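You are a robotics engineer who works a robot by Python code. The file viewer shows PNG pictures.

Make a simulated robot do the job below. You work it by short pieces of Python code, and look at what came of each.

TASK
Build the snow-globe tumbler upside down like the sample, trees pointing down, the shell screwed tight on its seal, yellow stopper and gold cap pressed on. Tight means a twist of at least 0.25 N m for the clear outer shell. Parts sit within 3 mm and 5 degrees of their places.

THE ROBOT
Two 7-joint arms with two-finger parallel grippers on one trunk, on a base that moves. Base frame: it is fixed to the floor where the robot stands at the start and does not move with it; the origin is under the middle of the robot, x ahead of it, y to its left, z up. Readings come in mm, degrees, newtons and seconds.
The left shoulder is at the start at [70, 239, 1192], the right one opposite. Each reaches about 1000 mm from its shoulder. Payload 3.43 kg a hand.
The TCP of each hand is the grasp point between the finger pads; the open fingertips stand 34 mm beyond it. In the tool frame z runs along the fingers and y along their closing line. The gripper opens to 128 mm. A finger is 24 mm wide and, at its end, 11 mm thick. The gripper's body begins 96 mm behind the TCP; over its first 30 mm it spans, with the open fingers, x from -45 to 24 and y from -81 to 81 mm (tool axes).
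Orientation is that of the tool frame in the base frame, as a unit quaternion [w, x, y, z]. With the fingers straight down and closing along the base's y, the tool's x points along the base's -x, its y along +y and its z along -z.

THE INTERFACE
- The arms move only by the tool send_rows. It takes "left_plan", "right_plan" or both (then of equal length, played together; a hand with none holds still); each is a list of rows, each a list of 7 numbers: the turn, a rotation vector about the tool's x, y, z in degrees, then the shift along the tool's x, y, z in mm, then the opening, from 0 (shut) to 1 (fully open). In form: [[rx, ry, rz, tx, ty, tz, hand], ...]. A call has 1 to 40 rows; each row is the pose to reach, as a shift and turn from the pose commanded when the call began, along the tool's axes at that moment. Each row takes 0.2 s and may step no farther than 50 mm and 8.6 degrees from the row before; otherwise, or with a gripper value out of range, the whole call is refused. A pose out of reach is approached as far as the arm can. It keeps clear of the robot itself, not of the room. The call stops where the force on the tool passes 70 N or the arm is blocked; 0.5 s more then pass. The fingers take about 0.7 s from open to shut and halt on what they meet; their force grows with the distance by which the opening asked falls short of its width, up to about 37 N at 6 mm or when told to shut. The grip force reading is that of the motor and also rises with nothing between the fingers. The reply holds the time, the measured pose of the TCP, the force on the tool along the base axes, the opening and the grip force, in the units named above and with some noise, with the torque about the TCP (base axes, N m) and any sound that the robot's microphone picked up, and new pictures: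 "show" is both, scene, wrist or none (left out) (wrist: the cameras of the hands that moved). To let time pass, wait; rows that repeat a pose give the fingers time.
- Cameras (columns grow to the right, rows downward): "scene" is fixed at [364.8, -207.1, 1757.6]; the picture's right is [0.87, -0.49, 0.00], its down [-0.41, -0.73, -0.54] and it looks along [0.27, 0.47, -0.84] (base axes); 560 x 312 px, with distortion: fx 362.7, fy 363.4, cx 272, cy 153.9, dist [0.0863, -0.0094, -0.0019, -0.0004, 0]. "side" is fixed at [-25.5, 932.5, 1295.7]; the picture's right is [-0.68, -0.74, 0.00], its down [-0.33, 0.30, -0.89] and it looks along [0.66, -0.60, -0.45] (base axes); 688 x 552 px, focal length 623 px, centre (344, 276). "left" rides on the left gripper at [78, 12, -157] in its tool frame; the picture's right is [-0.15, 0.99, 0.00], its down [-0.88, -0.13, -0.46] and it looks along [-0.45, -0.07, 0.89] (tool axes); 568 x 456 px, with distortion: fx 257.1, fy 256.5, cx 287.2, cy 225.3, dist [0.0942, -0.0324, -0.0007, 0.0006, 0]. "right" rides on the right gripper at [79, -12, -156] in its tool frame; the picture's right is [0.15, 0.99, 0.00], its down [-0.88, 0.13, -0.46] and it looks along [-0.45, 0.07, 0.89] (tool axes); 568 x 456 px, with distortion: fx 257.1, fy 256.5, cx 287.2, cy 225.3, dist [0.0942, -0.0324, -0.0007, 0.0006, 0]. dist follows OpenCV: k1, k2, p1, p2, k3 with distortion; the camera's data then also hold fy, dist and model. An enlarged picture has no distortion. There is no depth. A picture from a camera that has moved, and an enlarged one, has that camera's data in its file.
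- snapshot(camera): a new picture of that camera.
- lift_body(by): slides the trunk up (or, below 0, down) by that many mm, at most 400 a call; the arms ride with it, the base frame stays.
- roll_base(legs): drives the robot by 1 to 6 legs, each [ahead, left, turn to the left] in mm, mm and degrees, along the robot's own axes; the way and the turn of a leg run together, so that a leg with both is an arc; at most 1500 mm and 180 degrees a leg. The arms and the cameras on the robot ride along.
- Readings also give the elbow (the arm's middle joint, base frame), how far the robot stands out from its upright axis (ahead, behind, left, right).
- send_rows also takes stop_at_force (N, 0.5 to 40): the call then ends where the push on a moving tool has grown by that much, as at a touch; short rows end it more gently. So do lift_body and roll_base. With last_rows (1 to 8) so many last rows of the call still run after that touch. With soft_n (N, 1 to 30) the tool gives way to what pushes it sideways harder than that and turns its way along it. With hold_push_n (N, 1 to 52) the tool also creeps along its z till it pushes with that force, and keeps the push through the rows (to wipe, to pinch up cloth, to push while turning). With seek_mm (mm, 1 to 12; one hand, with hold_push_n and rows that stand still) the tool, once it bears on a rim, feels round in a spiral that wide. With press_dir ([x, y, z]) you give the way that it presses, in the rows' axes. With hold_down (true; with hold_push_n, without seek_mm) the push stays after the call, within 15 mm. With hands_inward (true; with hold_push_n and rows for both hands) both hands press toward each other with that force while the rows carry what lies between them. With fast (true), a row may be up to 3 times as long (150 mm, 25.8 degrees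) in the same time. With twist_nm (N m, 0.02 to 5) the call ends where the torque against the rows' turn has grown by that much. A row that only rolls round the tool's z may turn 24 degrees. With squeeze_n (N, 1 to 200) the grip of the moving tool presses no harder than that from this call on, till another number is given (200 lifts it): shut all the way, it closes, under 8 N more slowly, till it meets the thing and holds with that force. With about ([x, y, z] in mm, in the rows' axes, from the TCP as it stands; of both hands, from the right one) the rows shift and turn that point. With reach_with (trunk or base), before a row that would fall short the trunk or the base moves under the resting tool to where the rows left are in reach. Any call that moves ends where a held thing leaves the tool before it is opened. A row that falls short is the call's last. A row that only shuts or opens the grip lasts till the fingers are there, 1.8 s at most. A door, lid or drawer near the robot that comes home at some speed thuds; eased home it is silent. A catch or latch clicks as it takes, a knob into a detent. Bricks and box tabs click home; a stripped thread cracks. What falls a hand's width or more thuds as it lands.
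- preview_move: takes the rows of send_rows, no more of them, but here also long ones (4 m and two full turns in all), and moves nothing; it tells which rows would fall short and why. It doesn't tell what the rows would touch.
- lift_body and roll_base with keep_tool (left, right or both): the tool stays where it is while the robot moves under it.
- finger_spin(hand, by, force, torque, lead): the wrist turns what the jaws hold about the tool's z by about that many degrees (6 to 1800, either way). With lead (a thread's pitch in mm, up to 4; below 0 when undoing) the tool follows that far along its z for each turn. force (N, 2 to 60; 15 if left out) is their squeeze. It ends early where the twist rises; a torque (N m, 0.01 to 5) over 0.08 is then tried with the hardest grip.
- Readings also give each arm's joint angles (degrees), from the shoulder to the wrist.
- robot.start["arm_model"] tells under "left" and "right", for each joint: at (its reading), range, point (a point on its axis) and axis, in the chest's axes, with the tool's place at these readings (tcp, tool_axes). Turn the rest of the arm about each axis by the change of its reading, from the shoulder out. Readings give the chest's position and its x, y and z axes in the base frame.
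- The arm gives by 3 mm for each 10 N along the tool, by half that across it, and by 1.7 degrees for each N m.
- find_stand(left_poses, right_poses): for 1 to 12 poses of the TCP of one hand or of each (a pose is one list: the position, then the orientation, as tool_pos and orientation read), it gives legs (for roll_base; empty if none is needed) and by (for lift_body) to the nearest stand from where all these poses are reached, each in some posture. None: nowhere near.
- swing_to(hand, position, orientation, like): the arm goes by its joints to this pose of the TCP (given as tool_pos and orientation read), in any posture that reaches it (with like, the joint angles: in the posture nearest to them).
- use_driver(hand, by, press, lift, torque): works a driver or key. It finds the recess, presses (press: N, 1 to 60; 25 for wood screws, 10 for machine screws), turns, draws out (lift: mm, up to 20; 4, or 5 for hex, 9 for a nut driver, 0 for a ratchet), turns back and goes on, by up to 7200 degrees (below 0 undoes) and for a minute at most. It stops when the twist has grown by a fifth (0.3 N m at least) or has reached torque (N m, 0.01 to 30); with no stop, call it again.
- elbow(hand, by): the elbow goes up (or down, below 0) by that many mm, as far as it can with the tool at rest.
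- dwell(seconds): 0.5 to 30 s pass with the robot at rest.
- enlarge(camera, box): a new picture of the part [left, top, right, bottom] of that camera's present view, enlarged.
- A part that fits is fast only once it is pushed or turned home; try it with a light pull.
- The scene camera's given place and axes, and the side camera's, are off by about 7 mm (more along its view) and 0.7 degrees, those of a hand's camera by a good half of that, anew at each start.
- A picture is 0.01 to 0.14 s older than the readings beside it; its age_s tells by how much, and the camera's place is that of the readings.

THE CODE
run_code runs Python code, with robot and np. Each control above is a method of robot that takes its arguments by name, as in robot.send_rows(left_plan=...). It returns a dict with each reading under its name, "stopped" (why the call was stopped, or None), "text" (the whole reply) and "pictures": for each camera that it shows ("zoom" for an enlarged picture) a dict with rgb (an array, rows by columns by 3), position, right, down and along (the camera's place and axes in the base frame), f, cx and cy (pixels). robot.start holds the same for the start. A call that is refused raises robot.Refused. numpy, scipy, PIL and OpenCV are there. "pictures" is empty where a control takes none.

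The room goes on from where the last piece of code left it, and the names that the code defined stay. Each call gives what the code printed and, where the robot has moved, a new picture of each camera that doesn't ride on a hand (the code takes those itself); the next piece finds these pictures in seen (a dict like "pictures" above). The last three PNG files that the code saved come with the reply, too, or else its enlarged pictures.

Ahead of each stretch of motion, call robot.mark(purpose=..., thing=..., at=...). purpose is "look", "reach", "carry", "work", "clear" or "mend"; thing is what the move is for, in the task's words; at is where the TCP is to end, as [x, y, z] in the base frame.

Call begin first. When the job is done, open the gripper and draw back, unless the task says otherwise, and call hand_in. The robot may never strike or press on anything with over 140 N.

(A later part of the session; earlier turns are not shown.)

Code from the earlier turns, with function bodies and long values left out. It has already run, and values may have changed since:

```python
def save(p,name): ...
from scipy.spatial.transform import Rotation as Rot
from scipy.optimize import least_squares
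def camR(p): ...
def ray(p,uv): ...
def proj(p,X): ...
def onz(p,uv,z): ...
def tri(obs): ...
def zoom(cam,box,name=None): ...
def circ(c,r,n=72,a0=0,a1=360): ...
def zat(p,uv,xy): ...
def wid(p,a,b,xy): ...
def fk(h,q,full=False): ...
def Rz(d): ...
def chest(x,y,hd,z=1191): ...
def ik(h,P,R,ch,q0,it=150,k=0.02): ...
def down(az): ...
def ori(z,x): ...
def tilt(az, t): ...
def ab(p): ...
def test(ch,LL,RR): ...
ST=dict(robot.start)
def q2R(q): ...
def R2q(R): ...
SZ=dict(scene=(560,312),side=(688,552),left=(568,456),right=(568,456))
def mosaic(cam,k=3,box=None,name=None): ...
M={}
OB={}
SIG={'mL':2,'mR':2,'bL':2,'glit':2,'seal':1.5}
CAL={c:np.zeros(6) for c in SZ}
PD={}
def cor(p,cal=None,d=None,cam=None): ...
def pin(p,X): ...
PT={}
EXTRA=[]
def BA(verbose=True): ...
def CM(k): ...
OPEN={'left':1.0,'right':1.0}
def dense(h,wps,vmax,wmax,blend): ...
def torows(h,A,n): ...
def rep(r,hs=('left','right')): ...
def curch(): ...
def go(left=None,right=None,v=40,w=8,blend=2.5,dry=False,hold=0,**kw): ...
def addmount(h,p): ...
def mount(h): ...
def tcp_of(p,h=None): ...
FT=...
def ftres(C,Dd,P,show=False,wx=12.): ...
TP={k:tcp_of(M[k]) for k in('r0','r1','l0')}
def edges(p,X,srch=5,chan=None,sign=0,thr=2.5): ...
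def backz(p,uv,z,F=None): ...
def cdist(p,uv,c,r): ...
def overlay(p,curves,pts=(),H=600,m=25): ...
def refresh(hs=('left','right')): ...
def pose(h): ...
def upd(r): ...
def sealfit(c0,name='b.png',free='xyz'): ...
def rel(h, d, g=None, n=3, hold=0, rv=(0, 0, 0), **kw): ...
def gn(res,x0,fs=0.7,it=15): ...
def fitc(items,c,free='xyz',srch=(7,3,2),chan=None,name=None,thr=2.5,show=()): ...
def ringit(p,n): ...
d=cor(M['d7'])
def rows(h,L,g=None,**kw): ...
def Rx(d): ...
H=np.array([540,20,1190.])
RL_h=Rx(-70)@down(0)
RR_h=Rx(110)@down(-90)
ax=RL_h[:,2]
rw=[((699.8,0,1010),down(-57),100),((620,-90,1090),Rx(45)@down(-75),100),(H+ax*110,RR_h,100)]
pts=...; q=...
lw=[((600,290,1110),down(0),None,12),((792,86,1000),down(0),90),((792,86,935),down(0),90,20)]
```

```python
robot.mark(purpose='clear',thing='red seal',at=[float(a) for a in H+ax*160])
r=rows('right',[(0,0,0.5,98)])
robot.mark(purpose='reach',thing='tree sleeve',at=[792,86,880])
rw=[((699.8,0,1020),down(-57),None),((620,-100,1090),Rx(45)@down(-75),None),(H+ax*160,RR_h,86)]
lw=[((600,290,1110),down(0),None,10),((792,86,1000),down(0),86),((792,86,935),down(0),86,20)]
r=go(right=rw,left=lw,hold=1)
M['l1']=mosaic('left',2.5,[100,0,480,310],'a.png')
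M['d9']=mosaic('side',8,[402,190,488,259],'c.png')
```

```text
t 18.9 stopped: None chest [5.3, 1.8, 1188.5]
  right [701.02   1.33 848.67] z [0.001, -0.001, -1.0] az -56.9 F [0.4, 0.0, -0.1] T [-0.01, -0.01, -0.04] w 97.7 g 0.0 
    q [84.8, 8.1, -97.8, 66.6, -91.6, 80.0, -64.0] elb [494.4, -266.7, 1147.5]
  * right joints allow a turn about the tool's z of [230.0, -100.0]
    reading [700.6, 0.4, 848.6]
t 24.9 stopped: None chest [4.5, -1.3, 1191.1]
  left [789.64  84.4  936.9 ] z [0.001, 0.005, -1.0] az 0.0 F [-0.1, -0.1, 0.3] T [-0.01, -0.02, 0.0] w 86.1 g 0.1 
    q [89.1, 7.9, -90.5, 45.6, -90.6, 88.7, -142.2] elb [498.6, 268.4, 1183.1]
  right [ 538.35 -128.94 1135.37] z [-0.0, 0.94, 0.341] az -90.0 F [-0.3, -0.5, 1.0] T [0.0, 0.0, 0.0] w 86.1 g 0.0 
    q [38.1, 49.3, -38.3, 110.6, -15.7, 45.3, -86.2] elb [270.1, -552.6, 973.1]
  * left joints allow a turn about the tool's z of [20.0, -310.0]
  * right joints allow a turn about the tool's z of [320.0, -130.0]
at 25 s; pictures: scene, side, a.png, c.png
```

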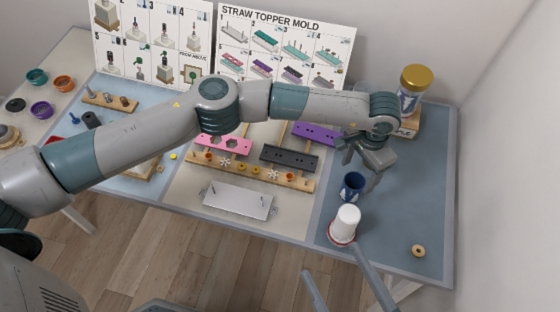

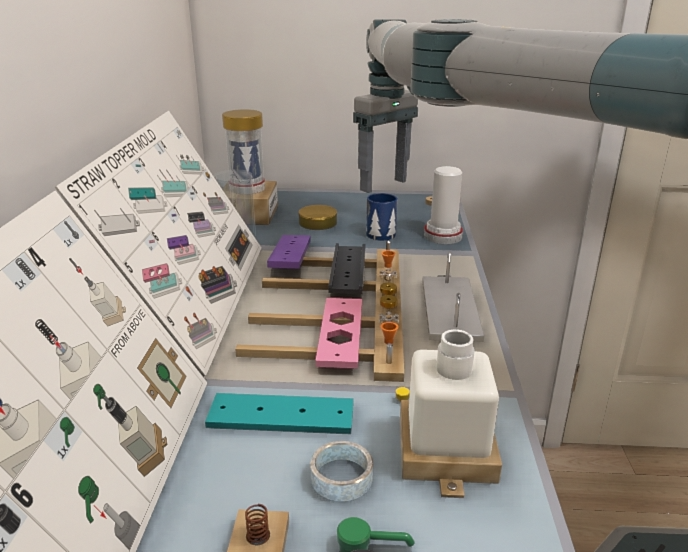

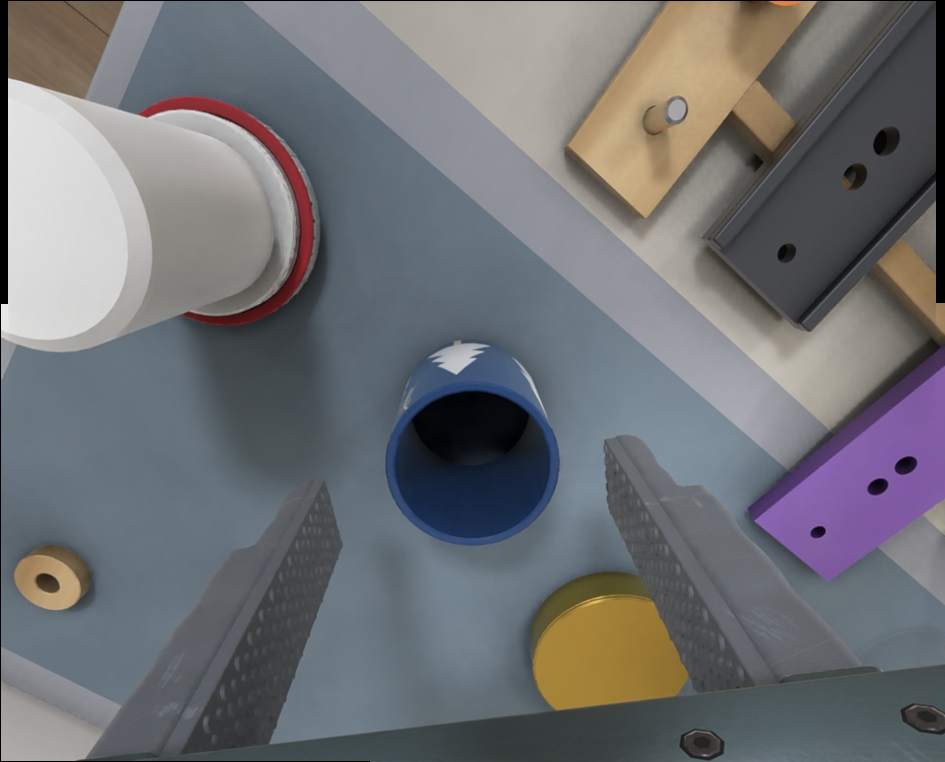

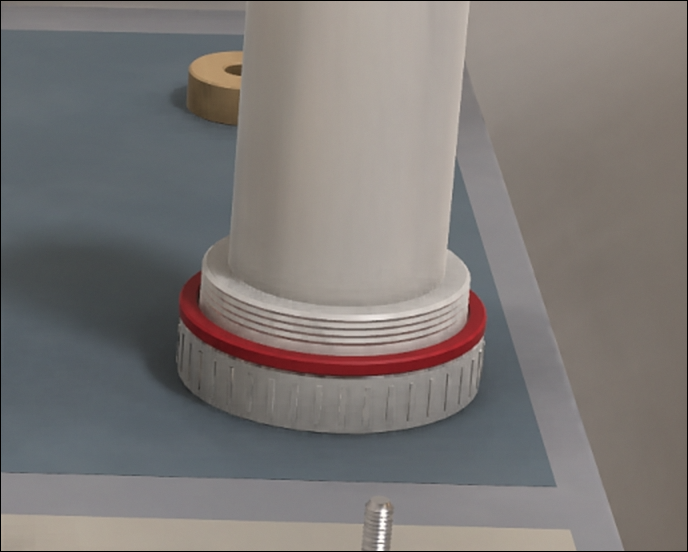

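```python
OB['l1']=dict(k4=(886.7,141),k5=(854.5,176.5),k6=(786.5,252.7),v4=(905.7,465),v5=(877.7,486.3),v6x=(818,532),slv=(472.5,463.7))
OB['r1']['v6x']=(1354,540.5)
TP['l1']=tcp_of(M['l1'])
FT+=[('l1','l1',1,-43,(324,481)),('l1','l1',-1,-43,(342,544)),('l1','l1',1,43,(605,439)),('l1','l1',-1,43,(608,501))]
import inspect
def BA(verbose=True):
    names=sorted({n for k in OB for n in OB[k] if sum(n in OB[j] for j in OB)>1});cams=list(SZ);hk=[k for k in OB if M[k]['cam'] in('left','right')]
    for n in names:
        if n not in PT: PT[n]=tri([(cor(M[k]),OB[k][n]) for k in OB if n in OB[k]])[0]
    x0=np.r_[np.ravel([CAL[c] for c in cams]),np.ravel([PD.get(k,np.zeros(6)) for k in hk]),np.ravel([PT[n] for n in names])]
    def un(x): return dict(zip(cams,x[:24].reshape(4,6))),dict(zip(hk,x[24:24+6*len(hk)].reshape(-1,6))),dict(zip(names,x[24+6*len(hk):].reshape(-1,3)))
    def res(x,rep=False):
        C,Dd,P=un(x);r=[]
        for k in OB:
            p=cor(M[k],C[M[k]['cam']],Dd.get(k));ns=[n for n in OB[k] if n in P]
            e=pin(p,[P[n] for n in ns])-np.array([OB[k][n] for n in ns]);s=np.array([SIG.get(n,0.7) for n in ns])
            if rep: print(k,'rms',np.sqrt((e**2).mean()).round(2),{n:v.round(1) for n,v in zip(ns,e) if np.abs(v).max()>1.8},Dd.get(k))
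            r.append((e/s[:,None]).ravel())
        for c in cams: r.append(C[c]/(np.array([5,5,8,.5,.5,.5])*(0.65 if c in('left','right') else 1)))
        for k in hk: r.append(Dd[k]/np.array([.9,.9,.9,.12,.12,.12]))
        for g in (['t1','t2','t3','t4'],['k1','k2','k3','k4','k5','k6'],['p1','p2'],['sL','sR'],['o1','o2'],['f1','f2'],['mL','mR','bL']):
            z=np.array([P[n][2] for n in g]);r.append((z-z.mean())/0.15)
        for f in EXTRA: r.append(f(C,Dd,P))
        return np.concatenate(r)
    s=least_squares(res,x0,loss='soft_l1',f_scale=2);C,Dd,P=un(s.x);CAL.update(C);PD.update(Dd);PT.update(P)
    sd=un(np.sqrt(np.diag(np.linalg.inv(s.jac.T@s.jac))))
    if verbose:
        res(s.x,True)
        for c in cams: print(c,CAL[c],'+-',sd[0][c])
    return sd[2]
sd=BA();ftres(CAL,PD,PT,True,11.3)
p=cor(M['l1']);T,R=TP['l1']
x=fitc([(p,0,30.2,250,470),(p,0,27.5,100,260)],onz(p,(472.5,463),880),'xyz',name='a.png',show=[(-79,30.2)]);print(x[:3]-T,R.T@(x[:3]-T),PT['slv'])
```

```text
s0 rms 0.31 {} None
d0 rms 0.29 {} None
l0 rms 0.23 {} [-0.2   0.54  0.4  -0.1  -0.07  0.03]
r0 rms 0.37 {} [ 0.59  0.35  0.42  0.01 -0.02  0.04]
r1 rms 0.14 {} [-0.15  0.12 -0.55 -0.01  0.05  0.01]
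d1 rms 0.53 {} None
l1 rms 0.33 {} [-0.04  1.88 -1.88 -0.03  0.06 -0.1 ]
scene [ 3.06  4.61  1.44 -0.4  -0.03  0.06] +- [2.35 2.74 1.91 0.15 0.13 0.1 ]
side [-1.44  2.44  1.98  0.07 -0.12 -0.23] +- [2.31 1.49 2.55 0.08 0.12 0.12]
left [-1.57 -0.35  0.16 -0.   -0.03  0.23] +- [0.64 0.61 0.66 0.15 0.16 0.13]
right [-0.43  5.88  6.05  0.07  0.05 -0.29] +- [0.54 0.58 0.74 0.15 0.13 0.13]
r1 1 -48.9 [1.18 1.18]
r1 -1 -48.9 [-1.01  3.63]
r1 1 48.9 [-0.35 -1.23]
r1 -1 48.9 [-1.01 -1.31]
r0 1 64 [ 0.38 -0.41]
r0 -1 64 [-0.13 -0.67]
d1 1 48.9 [ 0.39 -1.26]
d1 1 -48.9 [-2.59 -2.95]
l0 1 -64 [-0.53 -1.61]
l0 -1 -64 [ 0.49 -3.91]
l0 1 64 [-0.11  0.9 ]
l0 -1 64 [-0.44 -1.71]
l1 1 -43 [ 2.26 -1.18]
l1 -1 -43 [ 1.35 -0.03]
l1 1 43 [-1.69  0.68]
l1 -1 43 [-0.7   6.58]
fit [791.11  85.96 877.02   0.  ] [(73, -0.02, 0.48), (53, 0.26, 0.27)]
[  1.47   1.57 -59.88] [-1.39  1.28 59.89] [790.33  86.32 880.17]
at 25 s; pictures: a.png
```

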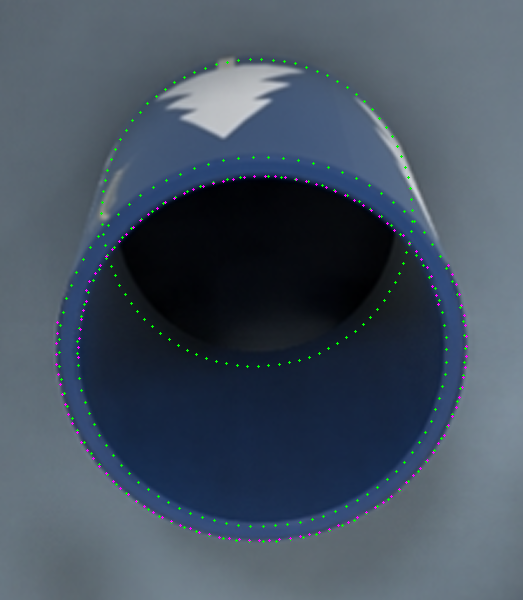

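```python
r=rel('left',(1.4,1.5,-58),g=104,n=6,hold=1,rv=(-0.25,0,0))
m=mosaic('left',3,[190,130,379,282]);p=cor(m);T,R=tcp_of(m)
x=fitc([(p,0,30.2,250,470),(p,0,27.5,100,260)],T+[0,0,-2],'xyz',srch=(10,5,2),name='a.png',show=[(-79,30.2)]);print(x[:3]-T,R.T@(x[:3]-T))
```

```text
t 26.6 stopped: None chest [4.5, -1.5, 1191.1]
  left [792.79  87.58 877.23] z [0.0, 0.005, -1.0] az 0.0 F [0.9, 0.1, 0.1] T [0.01, 0.03, 0.0] w 104.0 g 0.1 
    q [84.8, 6.9, -91.7, 42.7, -92.2, 84.4, -144.0] elb [497.2, 257.2, 1151.3]
  * left joints allow a turn about the tool's z of [20.0, -310.0]
    reading [793.6, 87.7, 880.1]
fit [792.69  86.06 874.74   0.  ] [(65, -0.32, 0.59), (47, 0.13, 0.16)]
[-0.1  -1.52 -2.48] [ 0.1  -1.53  2.48]
at 27 s; pictures: scene, side, a.png
```

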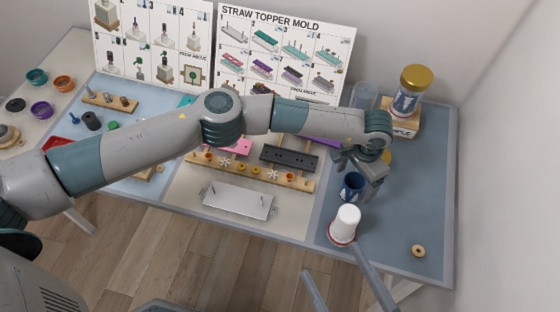

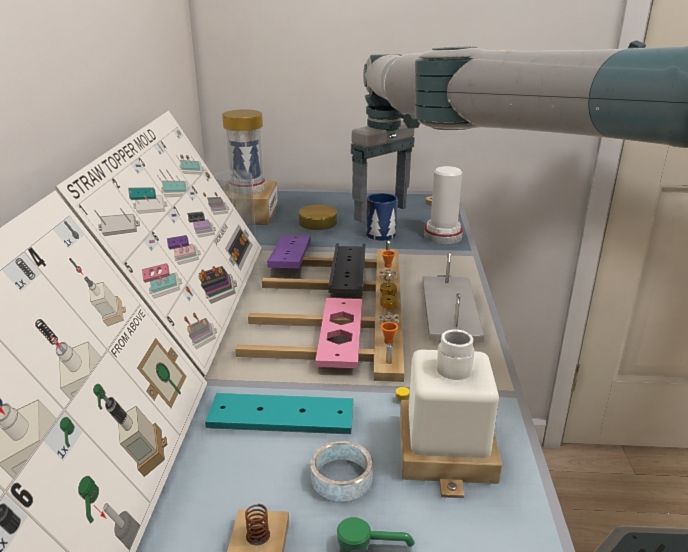

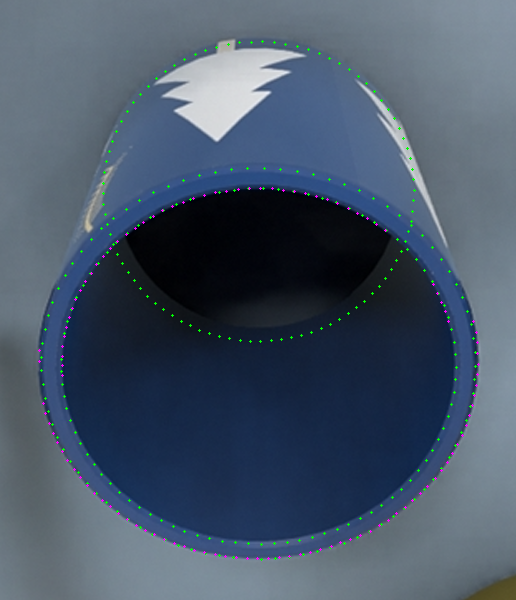

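```python
r=rows('left',[(0,-1.3,0,0),(0,-1.3,0,0)],squeeze_n=15)
assert 56<r['left_grip_width']<63
Pr,Rr=pose('right');ax=-Rr[:,2]
RL_h=ori(ax,-Rr[:,1]);tgt=Pr-ax*135;print(RL_h,tgt)
robot.mark(purpose='carry',thing='tree sleeve',at=[float(a) for a in tgt])
lw=[((792,87,1010),down(0),None),((600,50,1175),Rx(-60)@down(0),None),(tgt-ax*25,RL_h,None),(tgt,RL_h,None,20)]
go(left=lw,dry=True)
```

```text
t 27.6 stopped: None chest [4.5, -1.4, 1191.1]
  left [792.59  85.44 879.67] z [0.001, -0.0, -1.0] az 0.2 F [-0.6, 0.0, -0.4] T [-0.02, 0.02, 0.0] w 88.4 g 0.0 
    q [84.8, 6.9, -91.5, 42.8, -92.1, 84.4, -143.9] elb [497.2, 257.2, 1151.3]
  * left joints allow a turn about the tool's z of [20.0, -310.0]
    reading [793.6, 86.4, 879.7]
Traceback (most recent call last):
  File "code31", line 2, in <module>
    assert 56<r['left_grip_width']<63
           ^^^^^^^^^^^^^^^^^^^^^^^^^^
AssertionError
at 28 s; pictures: scene, side
```

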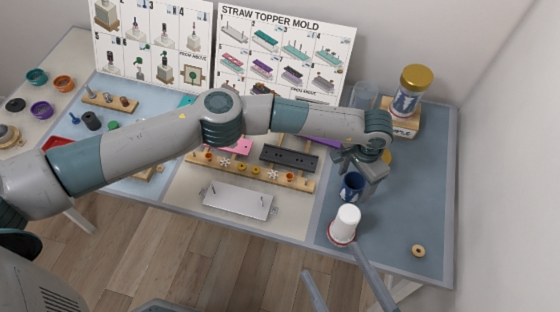

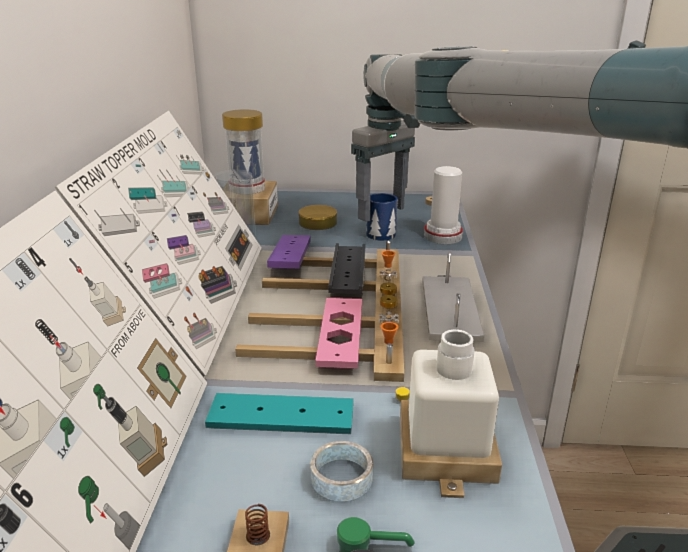

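```python
r=rows('left',[(0,0,0,0)]*4,squeeze_n=15)
assert 56<r['left_grip_width']<63
Pr,Rr=pose('right');ax=-Rr[:,2]
RL_h=ori(ax,-Rr[:,1]);tgt=Pr-ax*135;print(RL_h,tgt)
lw=[((792,87,1010),down(0),None),((600,50,1175),Rx(-60)@down(0),None),(tgt-ax*25,RL_h,None),(tgt,RL_h,None,20)]
m=mosaic('left',3,[190,130,379,282]);p=cor(m);T,R=tcp_of(m)
x=fitc([(p,0,30.2,290,430),(p,0,27.5,100,260)],T+[0,0,-2],'xyz',srch=(10,5,2),name='a.png',show=[(-79,30.2)]);print(R.T@(x[:3]-T))
go(left=lw,dry=True)
```

```text
t 30.0 stopped: None chest [4.4, -1.5, 1191.1]
  left [793.2   86.65 878.23] z [0.004, 0.001, -1.0] az 0.0 F [0.3, 1.1, 0.1] T [0.05, 0.01, 0.02] w 59.3 g 15.0 
    q [84.8, 7.2, -91.6, 43.3, -92.2, 84.1, -143.6] elb [495.4, 261.4, 1151.6]
  * left_mean force [0.15, -0.01, 0.94]
  * right_mean force [-0.01, -0.05, -0.18]
  * left joints allow a turn about the tool's z of [20.0, -310.0]
    reading [793.3, 86.6, 879.3]
[[-1.    0.    0.  ]
 [ 0.    0.34 -0.94]
 [-0.   -0.94 -0.34]] [ 538.44   -2.22 1181.4 ]
fit [793.24  86.49 876.08   0.  ] [(46, -0.01, 0.24), (46, -0.01, 0.22)]
[-0.03 -0.15  2.15]
l 2 [793.  87. 943.] [ 0.  0. -1.] e 0.0 [  90.    7.  -93.   42.  -87.   88. -145.] elb [ 499.  255. 1191.] wr [ 792.   87. 1179.]
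l 5 [ 761.   81. 1036.] [ 0.   -0.17 -0.99] e 0.0 [  97.   15.  -91.   57.  -78.   88. -138.] elb [ 489.  319. 1241.] wr [ 761.  121. 1269.]
l 8 [ 688.   67. 1100.] [ 0.   -0.54 -0.84] e 0.0 [  94.   31.  -80.   81.  -68.   77. -130.] elb [ 454.  427. 1225.] wr [ 688.  194. 1299.]
l 11 [ 613.   51. 1162.] [ 0.   -0.82 -0.57] e 0.0 [  85.   40.  -66.   99.  -61.   64. -124.] elb [ 415.  492. 1176.] wr [ 613.  246. 1296.]
l 14 [ 542.   11. 1185.] [ 0.   -0.94 -0.35] e 0.0 [  77.   43.  -59.  114.  -63.   49. -117.] elb [ 398.  507. 1132.] wr [ 542.  233. 1268.]
l 16 [ 538.   -2. 1181.] [ 0.   -0.94 -0.34] e 0.0 [  76.   41.  -58.  115.  -66.   48. -114.] elb [ 404.  498. 1124.] wr [ 538.  220. 1262.]
17 every row is in reach
at 30 s; pictures: scene, side, a.png
```

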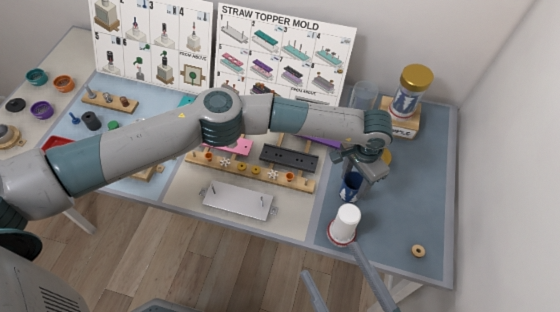

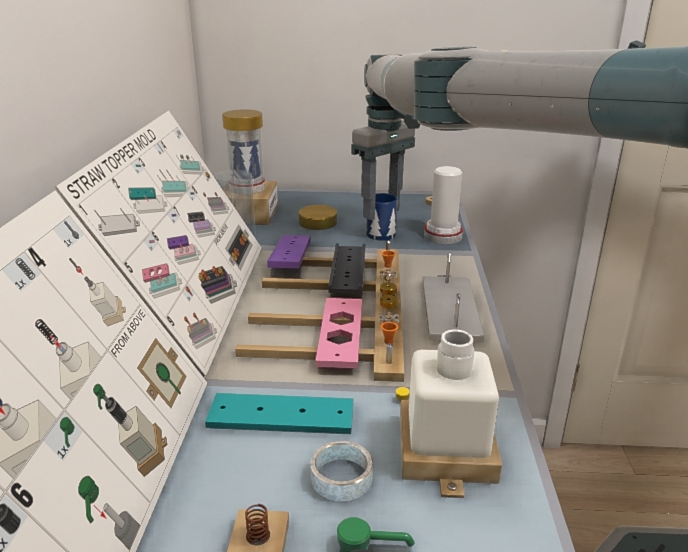

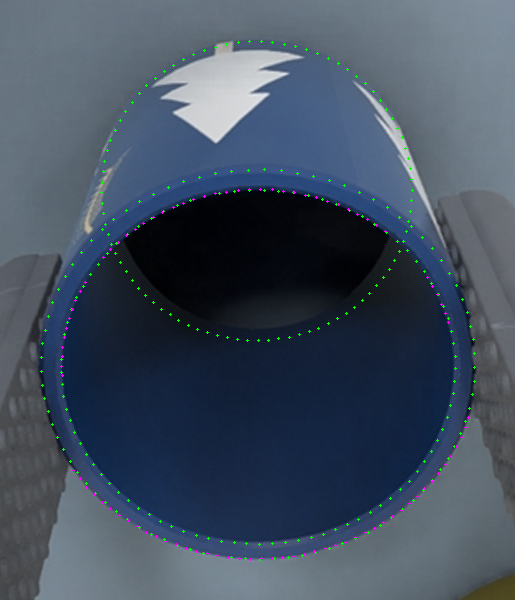

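```python
robot.mark(purpose='carry',thing='tree sleeve',at=[float(a) for a in tgt])
r=go(left=lw,hold=1)
M['r9']=mosaic('right',3,[190,60,379,282],'a.png')
M['l2']=mosaic('left',3,[190,60,379,282],'b.png')
```

```text
t 34.4 stopped: None chest [4.1, -1.5, 1192.4]
  left [ 537.29   -2.   1184.52] z [-0.002, -0.941, -0.339] az -0.1 F [-0.5, 1.1, 0.3] T [0.02, -0.02, 0.01] w 59.3 g 14.8 
    q [76.7, 41.6, -59.5, 115.6, -65.6, 46.9, -113.8] elb [403.0, 502.3, 1128.5]
  * left joints allow a turn about the tool's z of [60.0, -360.0]
at 34 s; pictures: scene, side, a.png, b.png
```

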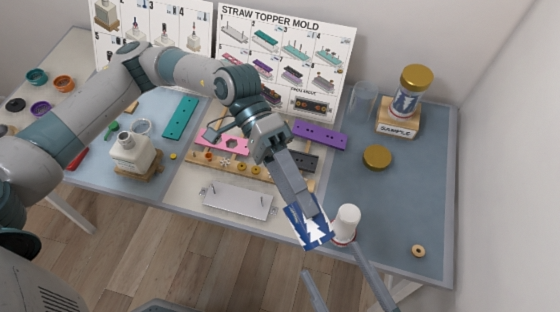

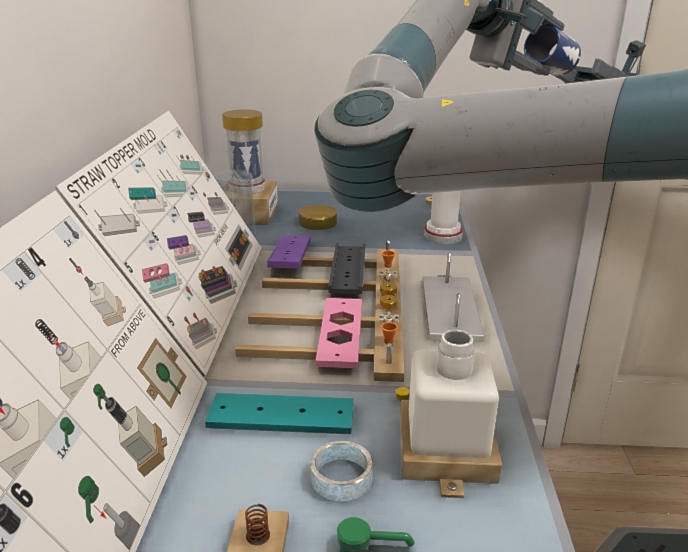

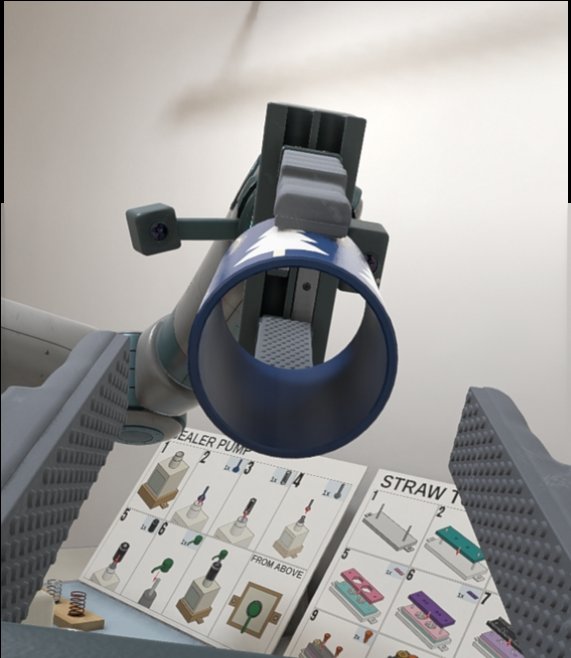

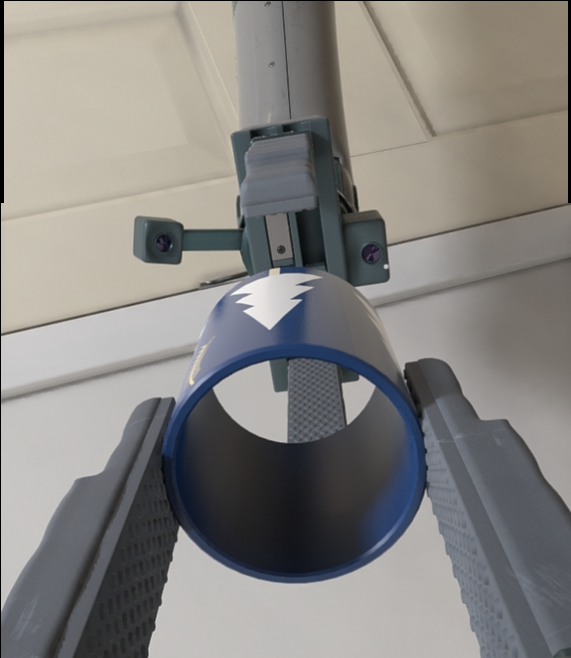

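```python
def virt(m):
    p=cor(m);T,R=tcp_of(m);F=down(0)@R.T;q=dict(p);q['position']=F@(p['position']-T)
    for a in('right','down','along'): q[a]=F@p[a]
    return q,F
p,F=virt(M['r9'])
x=fitc([(p,0,30.2,260,460),(p,0,27.5,215,250)],onz(p,(293,355),-55),'xyz',srch=(8,4,2),name='a.png',show=[(-79,27.5),(-79,30.2)])
pl,Fl=virt(M['l2'])
xl=fitc([(pl,0,30.2,290,430),(pl,0,27.5,130,230)],(0,0,-2),'xyz',srch=(8,4,2),name='b.png',show=[(-79,27.5),(-79,30.2)])
print('left says',F@(pose('left')[0]+Fl.T@(xl[:3]+[0,0,-79])-pose('right')[0]))
```

```text
fit [ -2.01  -1.41 -60.78   0.  ] [(66, 0.01, 0.03), (11, 1.2, 1.2)]
fit [ 0.02 -0.16 -2.09  0.  ] [(46, 0.02, 0.26), (31, 0.02, 0.04)]
left says [ -3.4   -1.31 -54.5 ]
at 34 s; pictures: a.png, b.png
```

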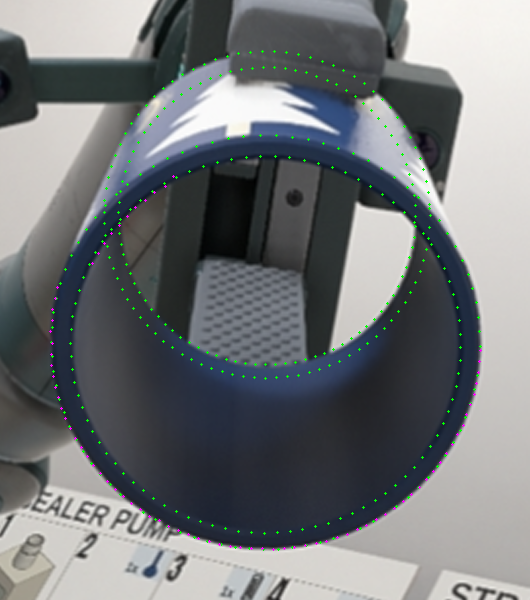

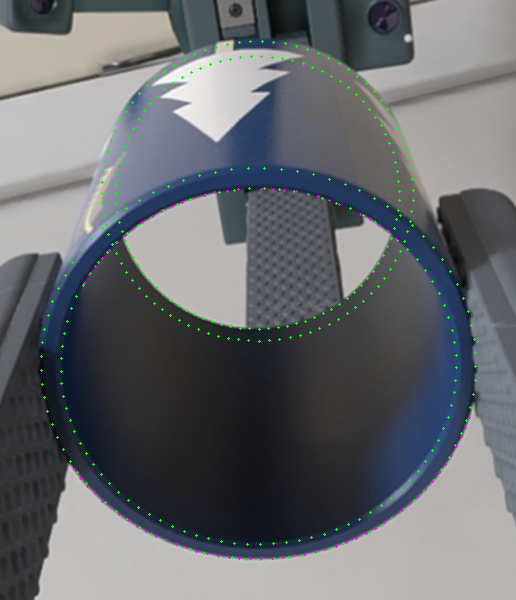

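```python
dv=F.T@np.array([-2.8,-1.4,-58]);
robot.mark(purpose='reach',thing='tree sleeve',at=[float(a) for a in pose('right')[0]+dv])
r=rel('right',dv,n=6,hold=1)
m=mosaic('right',3,[190,130,379,282]);p,F=virt(m)
x=fitc([(p,0,30.2,290,430),(p,0,27.5,110,140),(p,0,27.5,215,250),(p,-79,27.5,290,430)],(0,0,-2),'xyz',srch=(10,4,2),name='a.png',show=[(-79,30.2)])
print(ST['left_force'])
```

```text
t 36.7 stopped: None chest [4.1, -1.4, 1192.4]
  right [ 538.48  -76.94 1157.46] z [0.001, 0.94, 0.341] az -90.0 F [-0.1, 0.2, 0.9] T [0.02, 0.01, -0.05] w 86.1 g 0.1 
    q [43.0, 45.0, -42.4, 113.5, -19.7, 37.4, -82.5] elb [305.4, -527.7, 975.4]
  * right joints allow a turn about the tool's z of [330.0, -130.0]
    reading [537.8, -77.3, 1155.5]
fit [ 1.63 -0.98 -5.    0.  ] [(46, -0.01, 0.23), (10, 0.09, 0.21), (11, -0.24, 0.26), (44, -0.38, 0.51)]
[0.7, -0.8, -0.1]
at 37 s; pictures: scene, side, a.png
```

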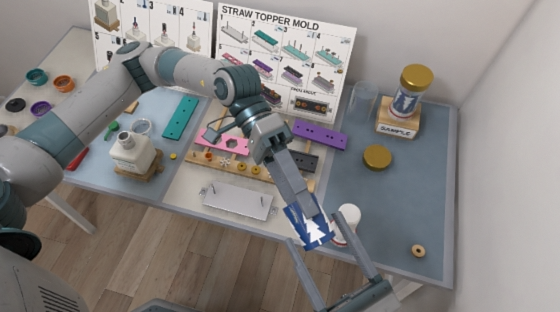

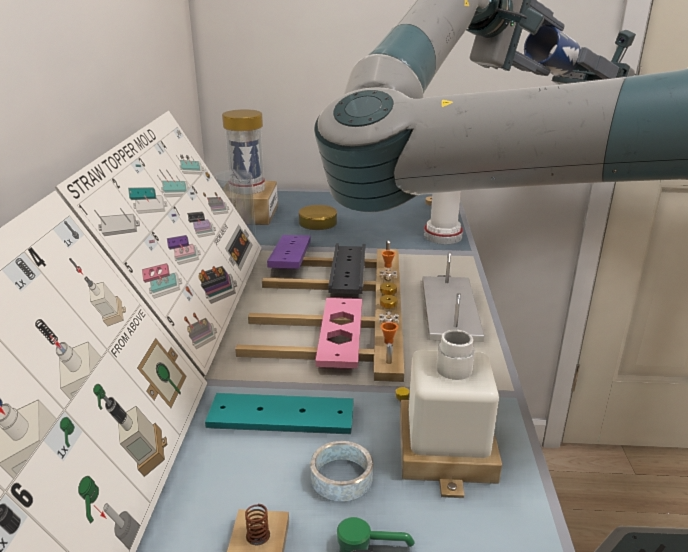

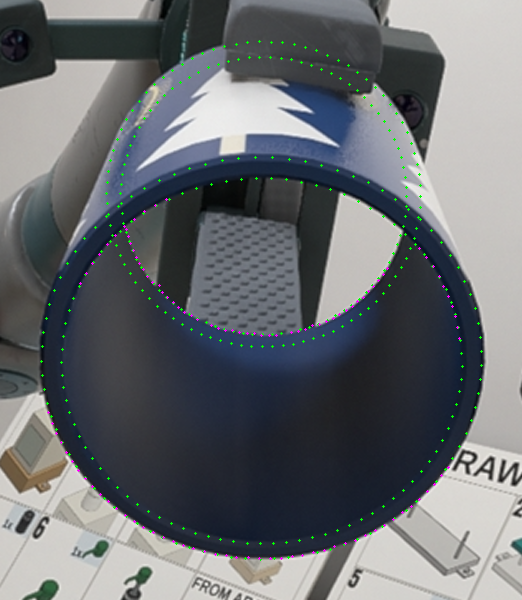

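```python
dv=F.T@np.array([0.8,-0.8,-3])
r=rows('right',[(*dv,74),(*dv,74),(*dv,0),(*dv,0)],squeeze_n=15)
print(r['left_force'],r['left_torque'])
assert 56<r['right_grip_width']<62 and r['right_finger_force']>10
robot.mark(purpose='clear',thing='tree sleeve',at=[float(a) for a in pose('left')[0]-ax*60])
r=rows('left',[(0,0,0,96)])
m=mosaic('right',3,[190,130,379,282]);p,F=virt(m)
x=fitc([(p,0,30.2,290,430),(p,0,27.5,110,140),(p,0,27.5,215,250),(p,-79,27.5,290,430)],(0.8,0,-2),'xyz',srch=(8,4,2),name='a.png',show=[(-79,30.2)])
s_,d=CM('s0'),CM('d0')
for n,a,b in [('neck',(101,503),(802,743)),('bottle corner',(196,512),(672,790)),('teal',(245,500),(490,925))]:
    X=tri([(s_,a),(d,b)]);print(n,X,ab(X[0]))
print('glit',ab(PT['glit']),'stop',ab(PT['stop']),'green',ab(onz(s_,(57,457),820)),'rack',ab(onz(s_,(128,405),815)))
print('bottle top corners',[ab(onz(d,uv,905)) for uv in [(670,783),(893,788),(922,905),(665,895)]])
```

```text
t 38.8 stopped: None chest [4.2, -1.3, 1192.4]
  right [ 538.81  -74.43 1159.41] z [0.001, 0.94, 0.341] az -90.0 F [-0.2, 0.7, -0.5] T [-0.03, -0.01, -0.02] w 59.5 g 13.8 
    q [43.2, 44.7, -42.6, 113.6, -19.9, 37.0, -82.1] elb [305.0, -523.4, 975.7]
  * left_mean force [0.19, -0.13, -0.74]
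  * right_mean force [-0.13, -0.02, -0.12]
  * right joints allow a turn about the tool's z of [330.0, -130.0]
    reading [536.9, -76.4, 1158.0]
[-0.3, 0.7, -1.0] [0.02, 0.02, 0.01]
t 39.4 stopped: None chest [4.2, -1.3, 1192.4]
  left [ 538.86   -2.36 1183.78] z [-0.002, -0.942, -0.336] az 0.4 F [0.2, -0.5, 0.6] T [-0.01, -0.03, 0.02] w 95.5 g 0.0 
    q [76.7, 41.6, -59.5, 115.5, -65.5, 47.0, -113.8] elb [403.0, 502.3, 1128.5]
  * left_mean force [0.2, 0.12, -0.1]
  * right_mean force [0.4, -0.16, 0.26]
  * left joints allow a turn about the tool's z of [60.0, -360.0]
    reading [538.7, -1.0, 1184.7]
fit [ 1.72 -0.18 -1.61  0.  ] [(46, 0.04, 0.28), (10, 0.01, 0.24), (11, -0.0, 0.0), (45, -0.49, 0.49)]
neck (array([302.01, 476.24, 947.51]), [0.2, 0.2]) [550.3  123.19 947.51]
bottle corner (array([356.24, 476.54, 900.55]), [1.6, 1.6]) [588.86  85.06 900.55]
teal (array([396.62, 524.8 , 836.1 ]), [7.3, 7.3]) [651.54  90.63 836.1 ]
glit [666.83 176.33 821.17] stop [597.15  39.71 813.93] green [651.61 262.26 820.  ] rack [718.11 235.59 815.  ]
bottle top corners [array([591.32,  85.84, 905.  ]), array([508.44,  85.04, 905.  ]), array([509.99, 156.35, 905.  ]), array([596.69, 155.08, 905.  ])]
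at 39 s; pictures: scene, side, a.png
```

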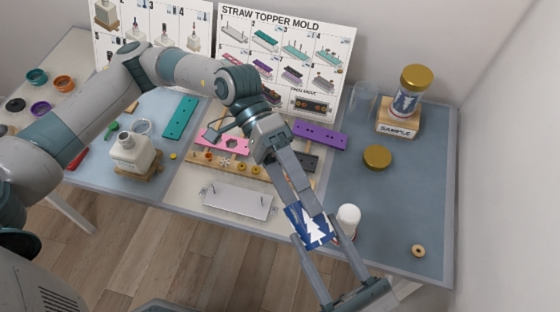

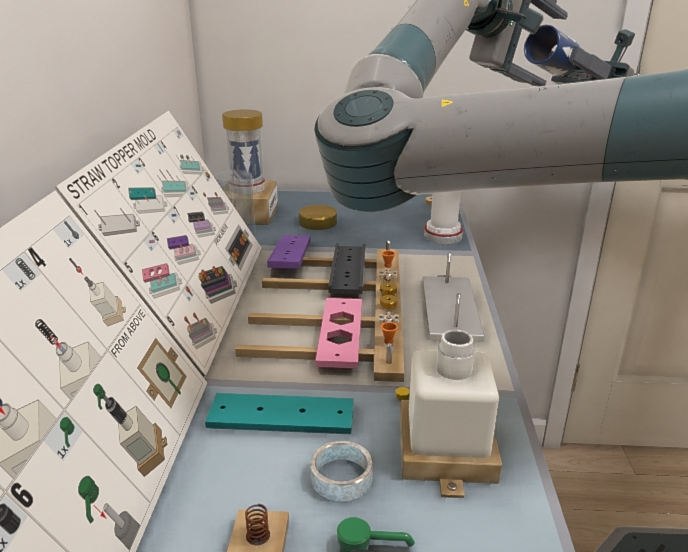

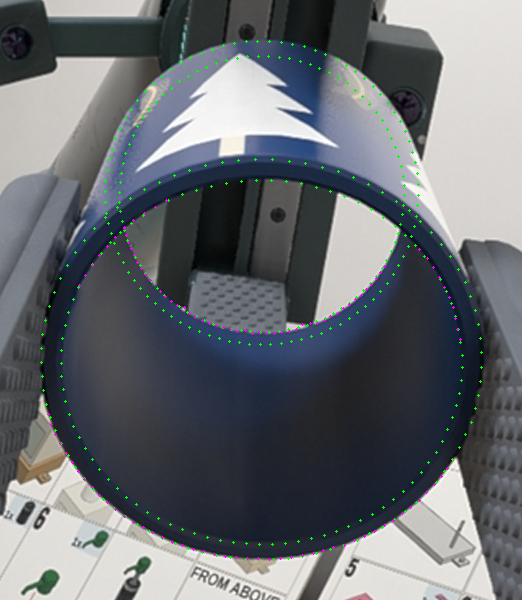

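```python
SLV=x[:3].copy()
Pl,Rl=pose('left');Pr,Rr=pose('right')
CUP=np.array([700.2,0.2,801.])
off=Rz(-90)@np.array([SLV[0],SLV[1],0])
rw=[(Pr+ax*25,None,None,10),((620,-70,1140),Rx(55)@down(-90),None),(CUP-off+[0,0,280],down(-90),None),(CUP-off+[0,0,229],None,None,20)]
lw=[(Pl-ax*80,None,None,30),((420,400,1130),Rx(-20)@down(25),None),((346.5,596,1020),down(45),None),((346.5,596,885),None,None,30)]
go(left=lw,right=rw,dry=True)
```

```text
l 2 [ 539.   45. 1201.] [-0.   -0.94 -0.34] e 0.0 [  74.   45.  -53.  114.  -60.   54. -118.] elb [ 383.  523. 1123.] wr [ 539.  267. 1280.]
l 5 [ 513.  144. 1193.] [ 0.03 -0.86 -0.51] e 0.0 [  75.   56.  -49.  116.  -57.   66. -114.] elb [ 324.  580. 1148.] wr [ 506.  347. 1313.]
l 8 [ 474.  252. 1167.] [ 0.05 -0.68 -0.73] e 0.0 [  80.   68.  -52.  118.  -56.   80. -110.] elb [ 253.  626. 1182.] wr [ 463.  412. 1340.]
l 11 [ 435.  360. 1140.] [ 0.02 -0.44 -0.9 ] e 0.0 [  88.   78.  -60.  119.  -58.   95. -109.] elb [ 188.  650. 1205.] wr [ 430.  464. 1352.]
l 14 [ 397.  461. 1096.] [ 0.01 -0.24 -0.97] e 0.0 [  90.   88.  -67.  120.  -67.  101. -112.] elb [ 114.  664. 1206.] wr [ 394.  517. 1325.]
l 17 [ 361.  558. 1041.] [ 0.01 -0.07 -1.  ] e 0.0 [  79.   98.  -67.  119.  -79.   98. -117.] elb [  39.  665. 1212.] wr [ 358.  574. 1276.]
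l 20 [347. 596. 966.] [ 0.  0. -1.] e 0.0 [  66.  103.  -70.  119.  -87.   85. -118.] elb [  16.  662. 1229.] wr [ 347.  596. 1202.]
l 23 [347. 596. 891.] [ 0.  0. -1.] e 0.0 [  58.  101.  -75.  118.  -92.   73. -117.] elb [  31.  664. 1227.] wr [ 347.  596. 1127.]
l 24 [347. 596. 885.] [ 0.  0. -1.] e 0.0 [  57.  101.  -75.  118.  -93.   72. -117.] elb [  33.  664. 1227.] wr [ 347.  596. 1121.]
r 2 [ 539.  -87. 1155.] [0.   0.94 0.34] e 0.0 [ 42.  45. -42. 112. -20.  39. -82.] elb [ 302. -529.  973.] wr [ 539. -309. 1075.]
r 5 [ 555.  -92. 1149.] [0.   0.99 0.16] e 0.0 [ 52.  49. -49. 110. -26.  41. -74.] elb [ 317. -550. 1024.] wr [ 555. -326. 1112.]
r 8 [ 585.  -82. 1145.] [-0.    0.98 -0.2 ] e 0.0 [ 72.  50. -64. 105. -40.  46. -57.] elb [ 357. -551. 1114.] wr [ 585. -313. 1191.]
r 11 [ 615.  -71. 1140.] [-0.    0.85 -0.53] e 0.0 [ 88.  44. -75.  99. -53.  56. -43.] elb [ 398. -519. 1187.] wr [ 615. -271. 1264.]
r 14 [ 645.  -47. 1122.] [ 0.    0.61 -0.79] e 0.0 [ 98.  34. -84.  90. -63.  68. -35.] elb [ 440. -453. 1245.] wr [ 645. -192. 1308.]
r 17 [ 675.  -21. 1100.] [-0.    0.3  -0.95] e 0.0 [104.  20. -93.  78. -68.  80. -32.] elb [ 471. -359. 1290.] wr [ 675.  -91. 1325.]
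r 20 [ 699.    0. 1072.] [-0.    0.02 -1.  ] e 0.0 [ 106.    7. -101.   65.  -71.   88.  -34.] elb [ 483. -266. 1305.] wr [ 698.   -5. 1307.]
r 23 [ 700.    2. 1033.] [-0.  0. -1.] e 0.0 [ 103.    7. -103.   66.  -73.   86.  -34.] elb [ 489. -261. 1285.] wr [ 700.    2. 1269.]
r 24 [ 700.    2. 1030.] [-0.  0. -1.] e 0.0 [ 103.    7. -103.   66.  -74.   86.  -33.] elb [ 489. -262. 1282.] wr [ 700.    2. 1266.]
25 every row is in reach
at 39 s; pictures: scene, side
```

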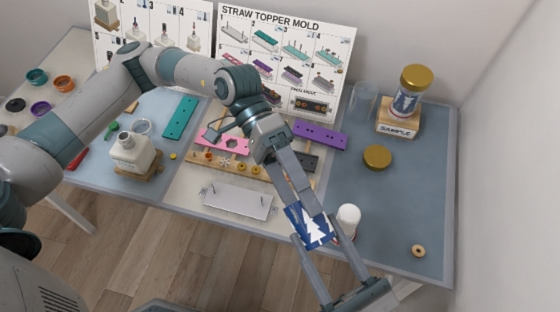

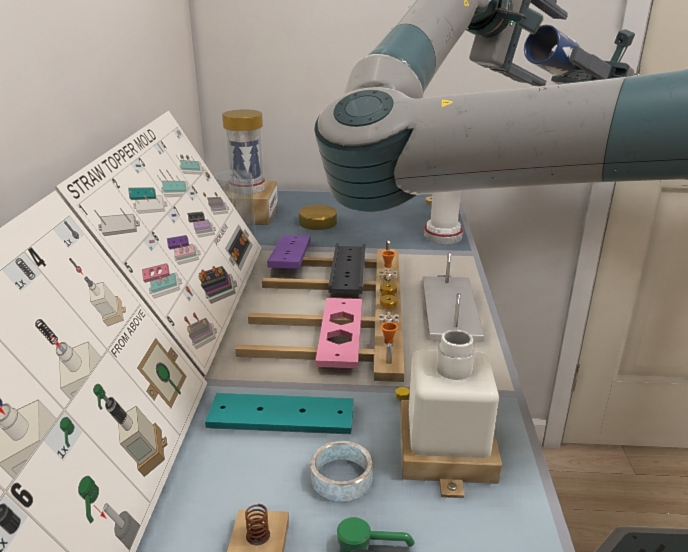

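```python
robot.mark(purpose='carry',thing='tree sleeve',at=[700,2,910])
r=go(left=lw,right=rw,hold=1)
M['r10']=mosaic('right',3,[190,60,379,282],'a.png')
M['s10']=mosaic('scene',6,[300,175,393,255],'b.png')
M['l3']=mosaic('left',2.5,[100,0,480,310],'c.png')
```

```text
t 45.6 stopped: None chest [3.3, 2.2, 1192.1]
  left [347.98 596.92 883.59] z [0.005, -0.002, -1.0] az 45.2 F [-0.5, 0.9, -0.3] T [0.0, -0.01, 0.02] w 95.5 g 0.0 
    q [68.2, 101.3, -83.8, 118.8, -94.0, 74.2, -116.6] elb [23.4, 664.1, 1214.8]
  right [ 701.45    0.45 1029.97] z [0.001, 0.003, -1.0] az -90.2 F [0.8, -0.1, 0.8] T [0.0, -0.01, 0.01] w 59.5 g 14.3 
    q [103.8, 8.2, -102.9, 67.8, -73.3, 84.8, -32.3] elb [486.6, -270.5, 1287.9]
  * left joints allow a turn about the tool's z of [50.0, -280.0]
  * right joints allow a turn about the tool's z of [220.0, -140.0]
at 46 s; pictures: scene, side, a.png, b.png, c.png
```

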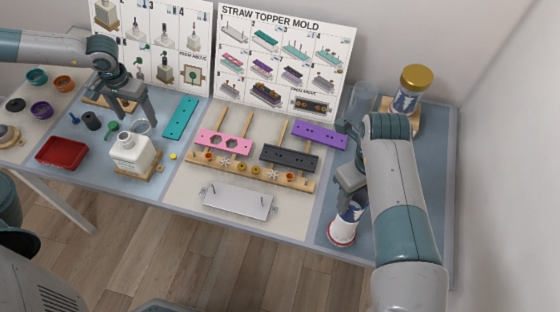

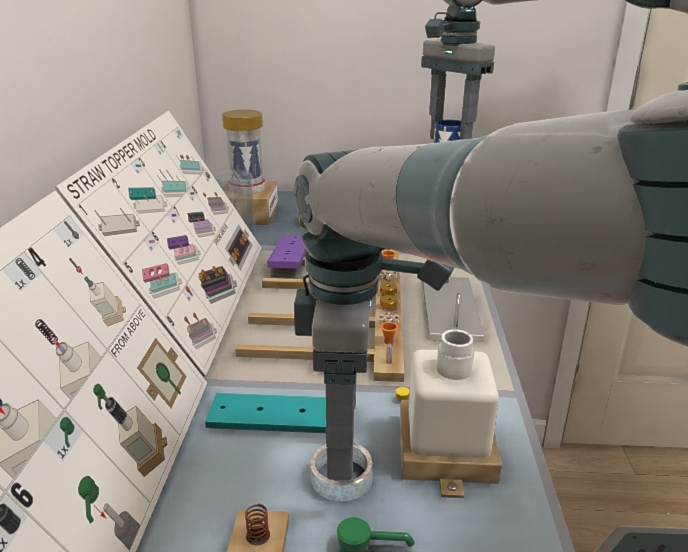

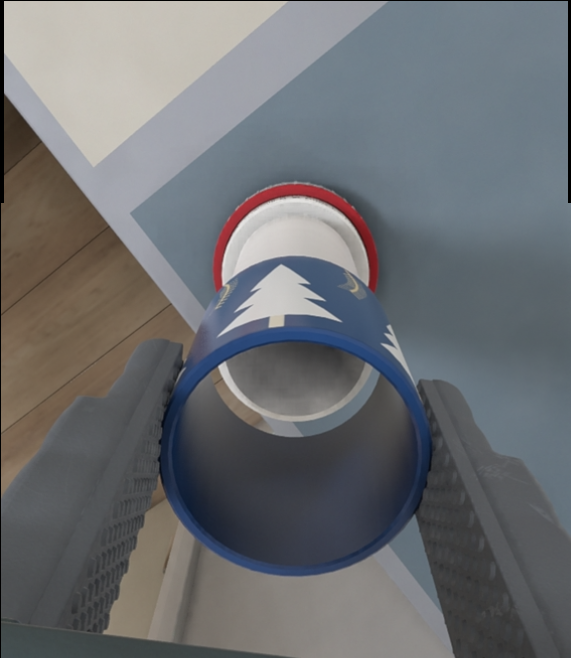

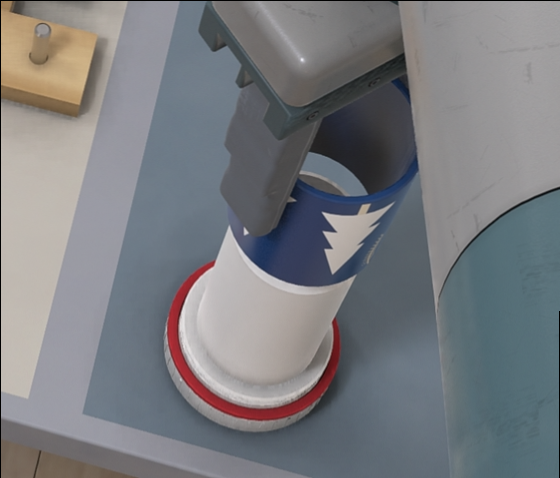

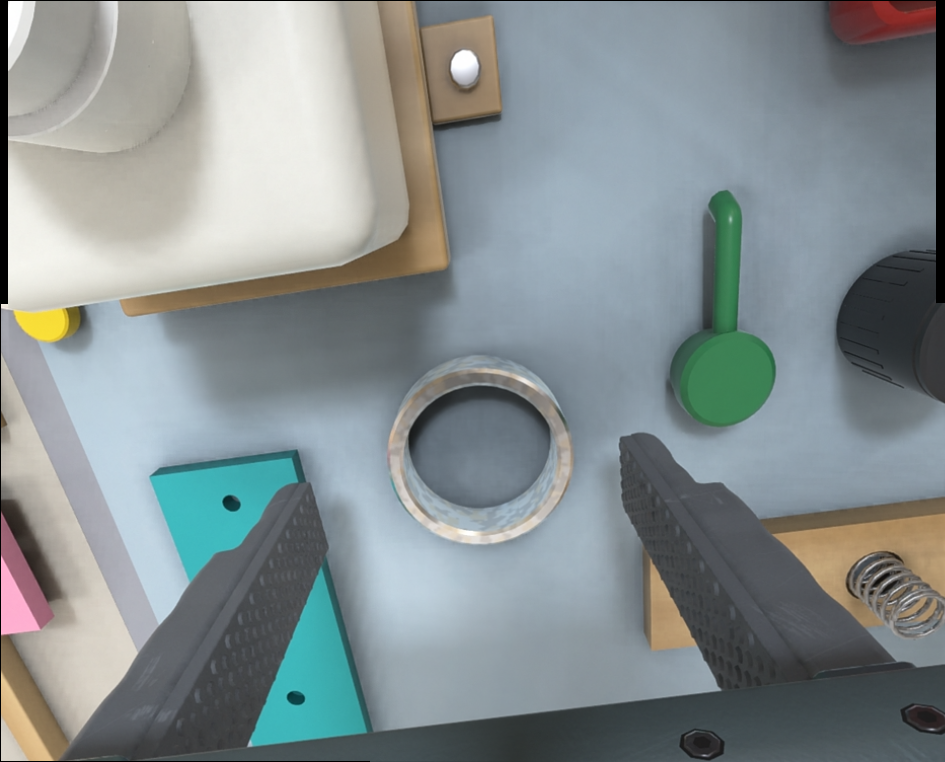

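```python
m=mosaic('right',5,[232,115,345,206]);p2=cor(m)
p=cor(M['r10']);T,R=tcp_of(M['r10']);s_=cor(M['s10'])
x=fitc([(p,0,30.2,200,340),(p,0,27.5,50,130),(p,-79,27.5,200,340),(p,-79,30.2,50,130)],T+Rz(-90)@SLV,'xyz',srch=(5,3,2))
c=fitc([(p2,133,27,200,340),(p2,138,23,200,340),(p2,17,33.4,10,170)],(701.5,0,801),'xyz',srch=(4,3,2),name='a.png')
print('hand cam: cup-sleeve',c[:2]-x[:2],'gap',x[2]-79-c[2]-138)
cs=fitc([(s_,0,38,130,290),(s_,14,38,130,290)],CUP,'xy',srch=(5,3,2))
xs=fitc([(s_,-79,30.2,185,290),(s_,-79,27.5,-10,60)],(701,0,1028),'xy',srch=(6,3,2),name='b.png',show=[(0,30.2)])
print('scene: cup-sleeve',cs[:2]-xs[:2])
```

```text
fit [ 701.29   -0.81 1028.82    0.  ] [(46, 0.25, 0.25), (26, 0.5, 0.74), (46, -0.5, 0.5), (26, -0.26, 0.26)]
fit [702.06  -2.32 795.85   0.  ] [(25, 0.14, 0.61), (1, -1.7, 1.7), (50, -0.0, 0.25)]
hand cam: cup-sleeve [ 0.77 -1.51] gap 15.969182942938346
fit [699.97   0.77 801.     0.  ] [(51, -0.25, 0.25), (52, 0.24, 0.26)]
fit [ 700.3     2.13 1028.      0.  ] [(34, -0.24, 0.24), (20, -0.26, 0.26)]
scene: cup-sleeve [-0.33 -1.36]
at 46 s; pictures: a.png, b.png
```

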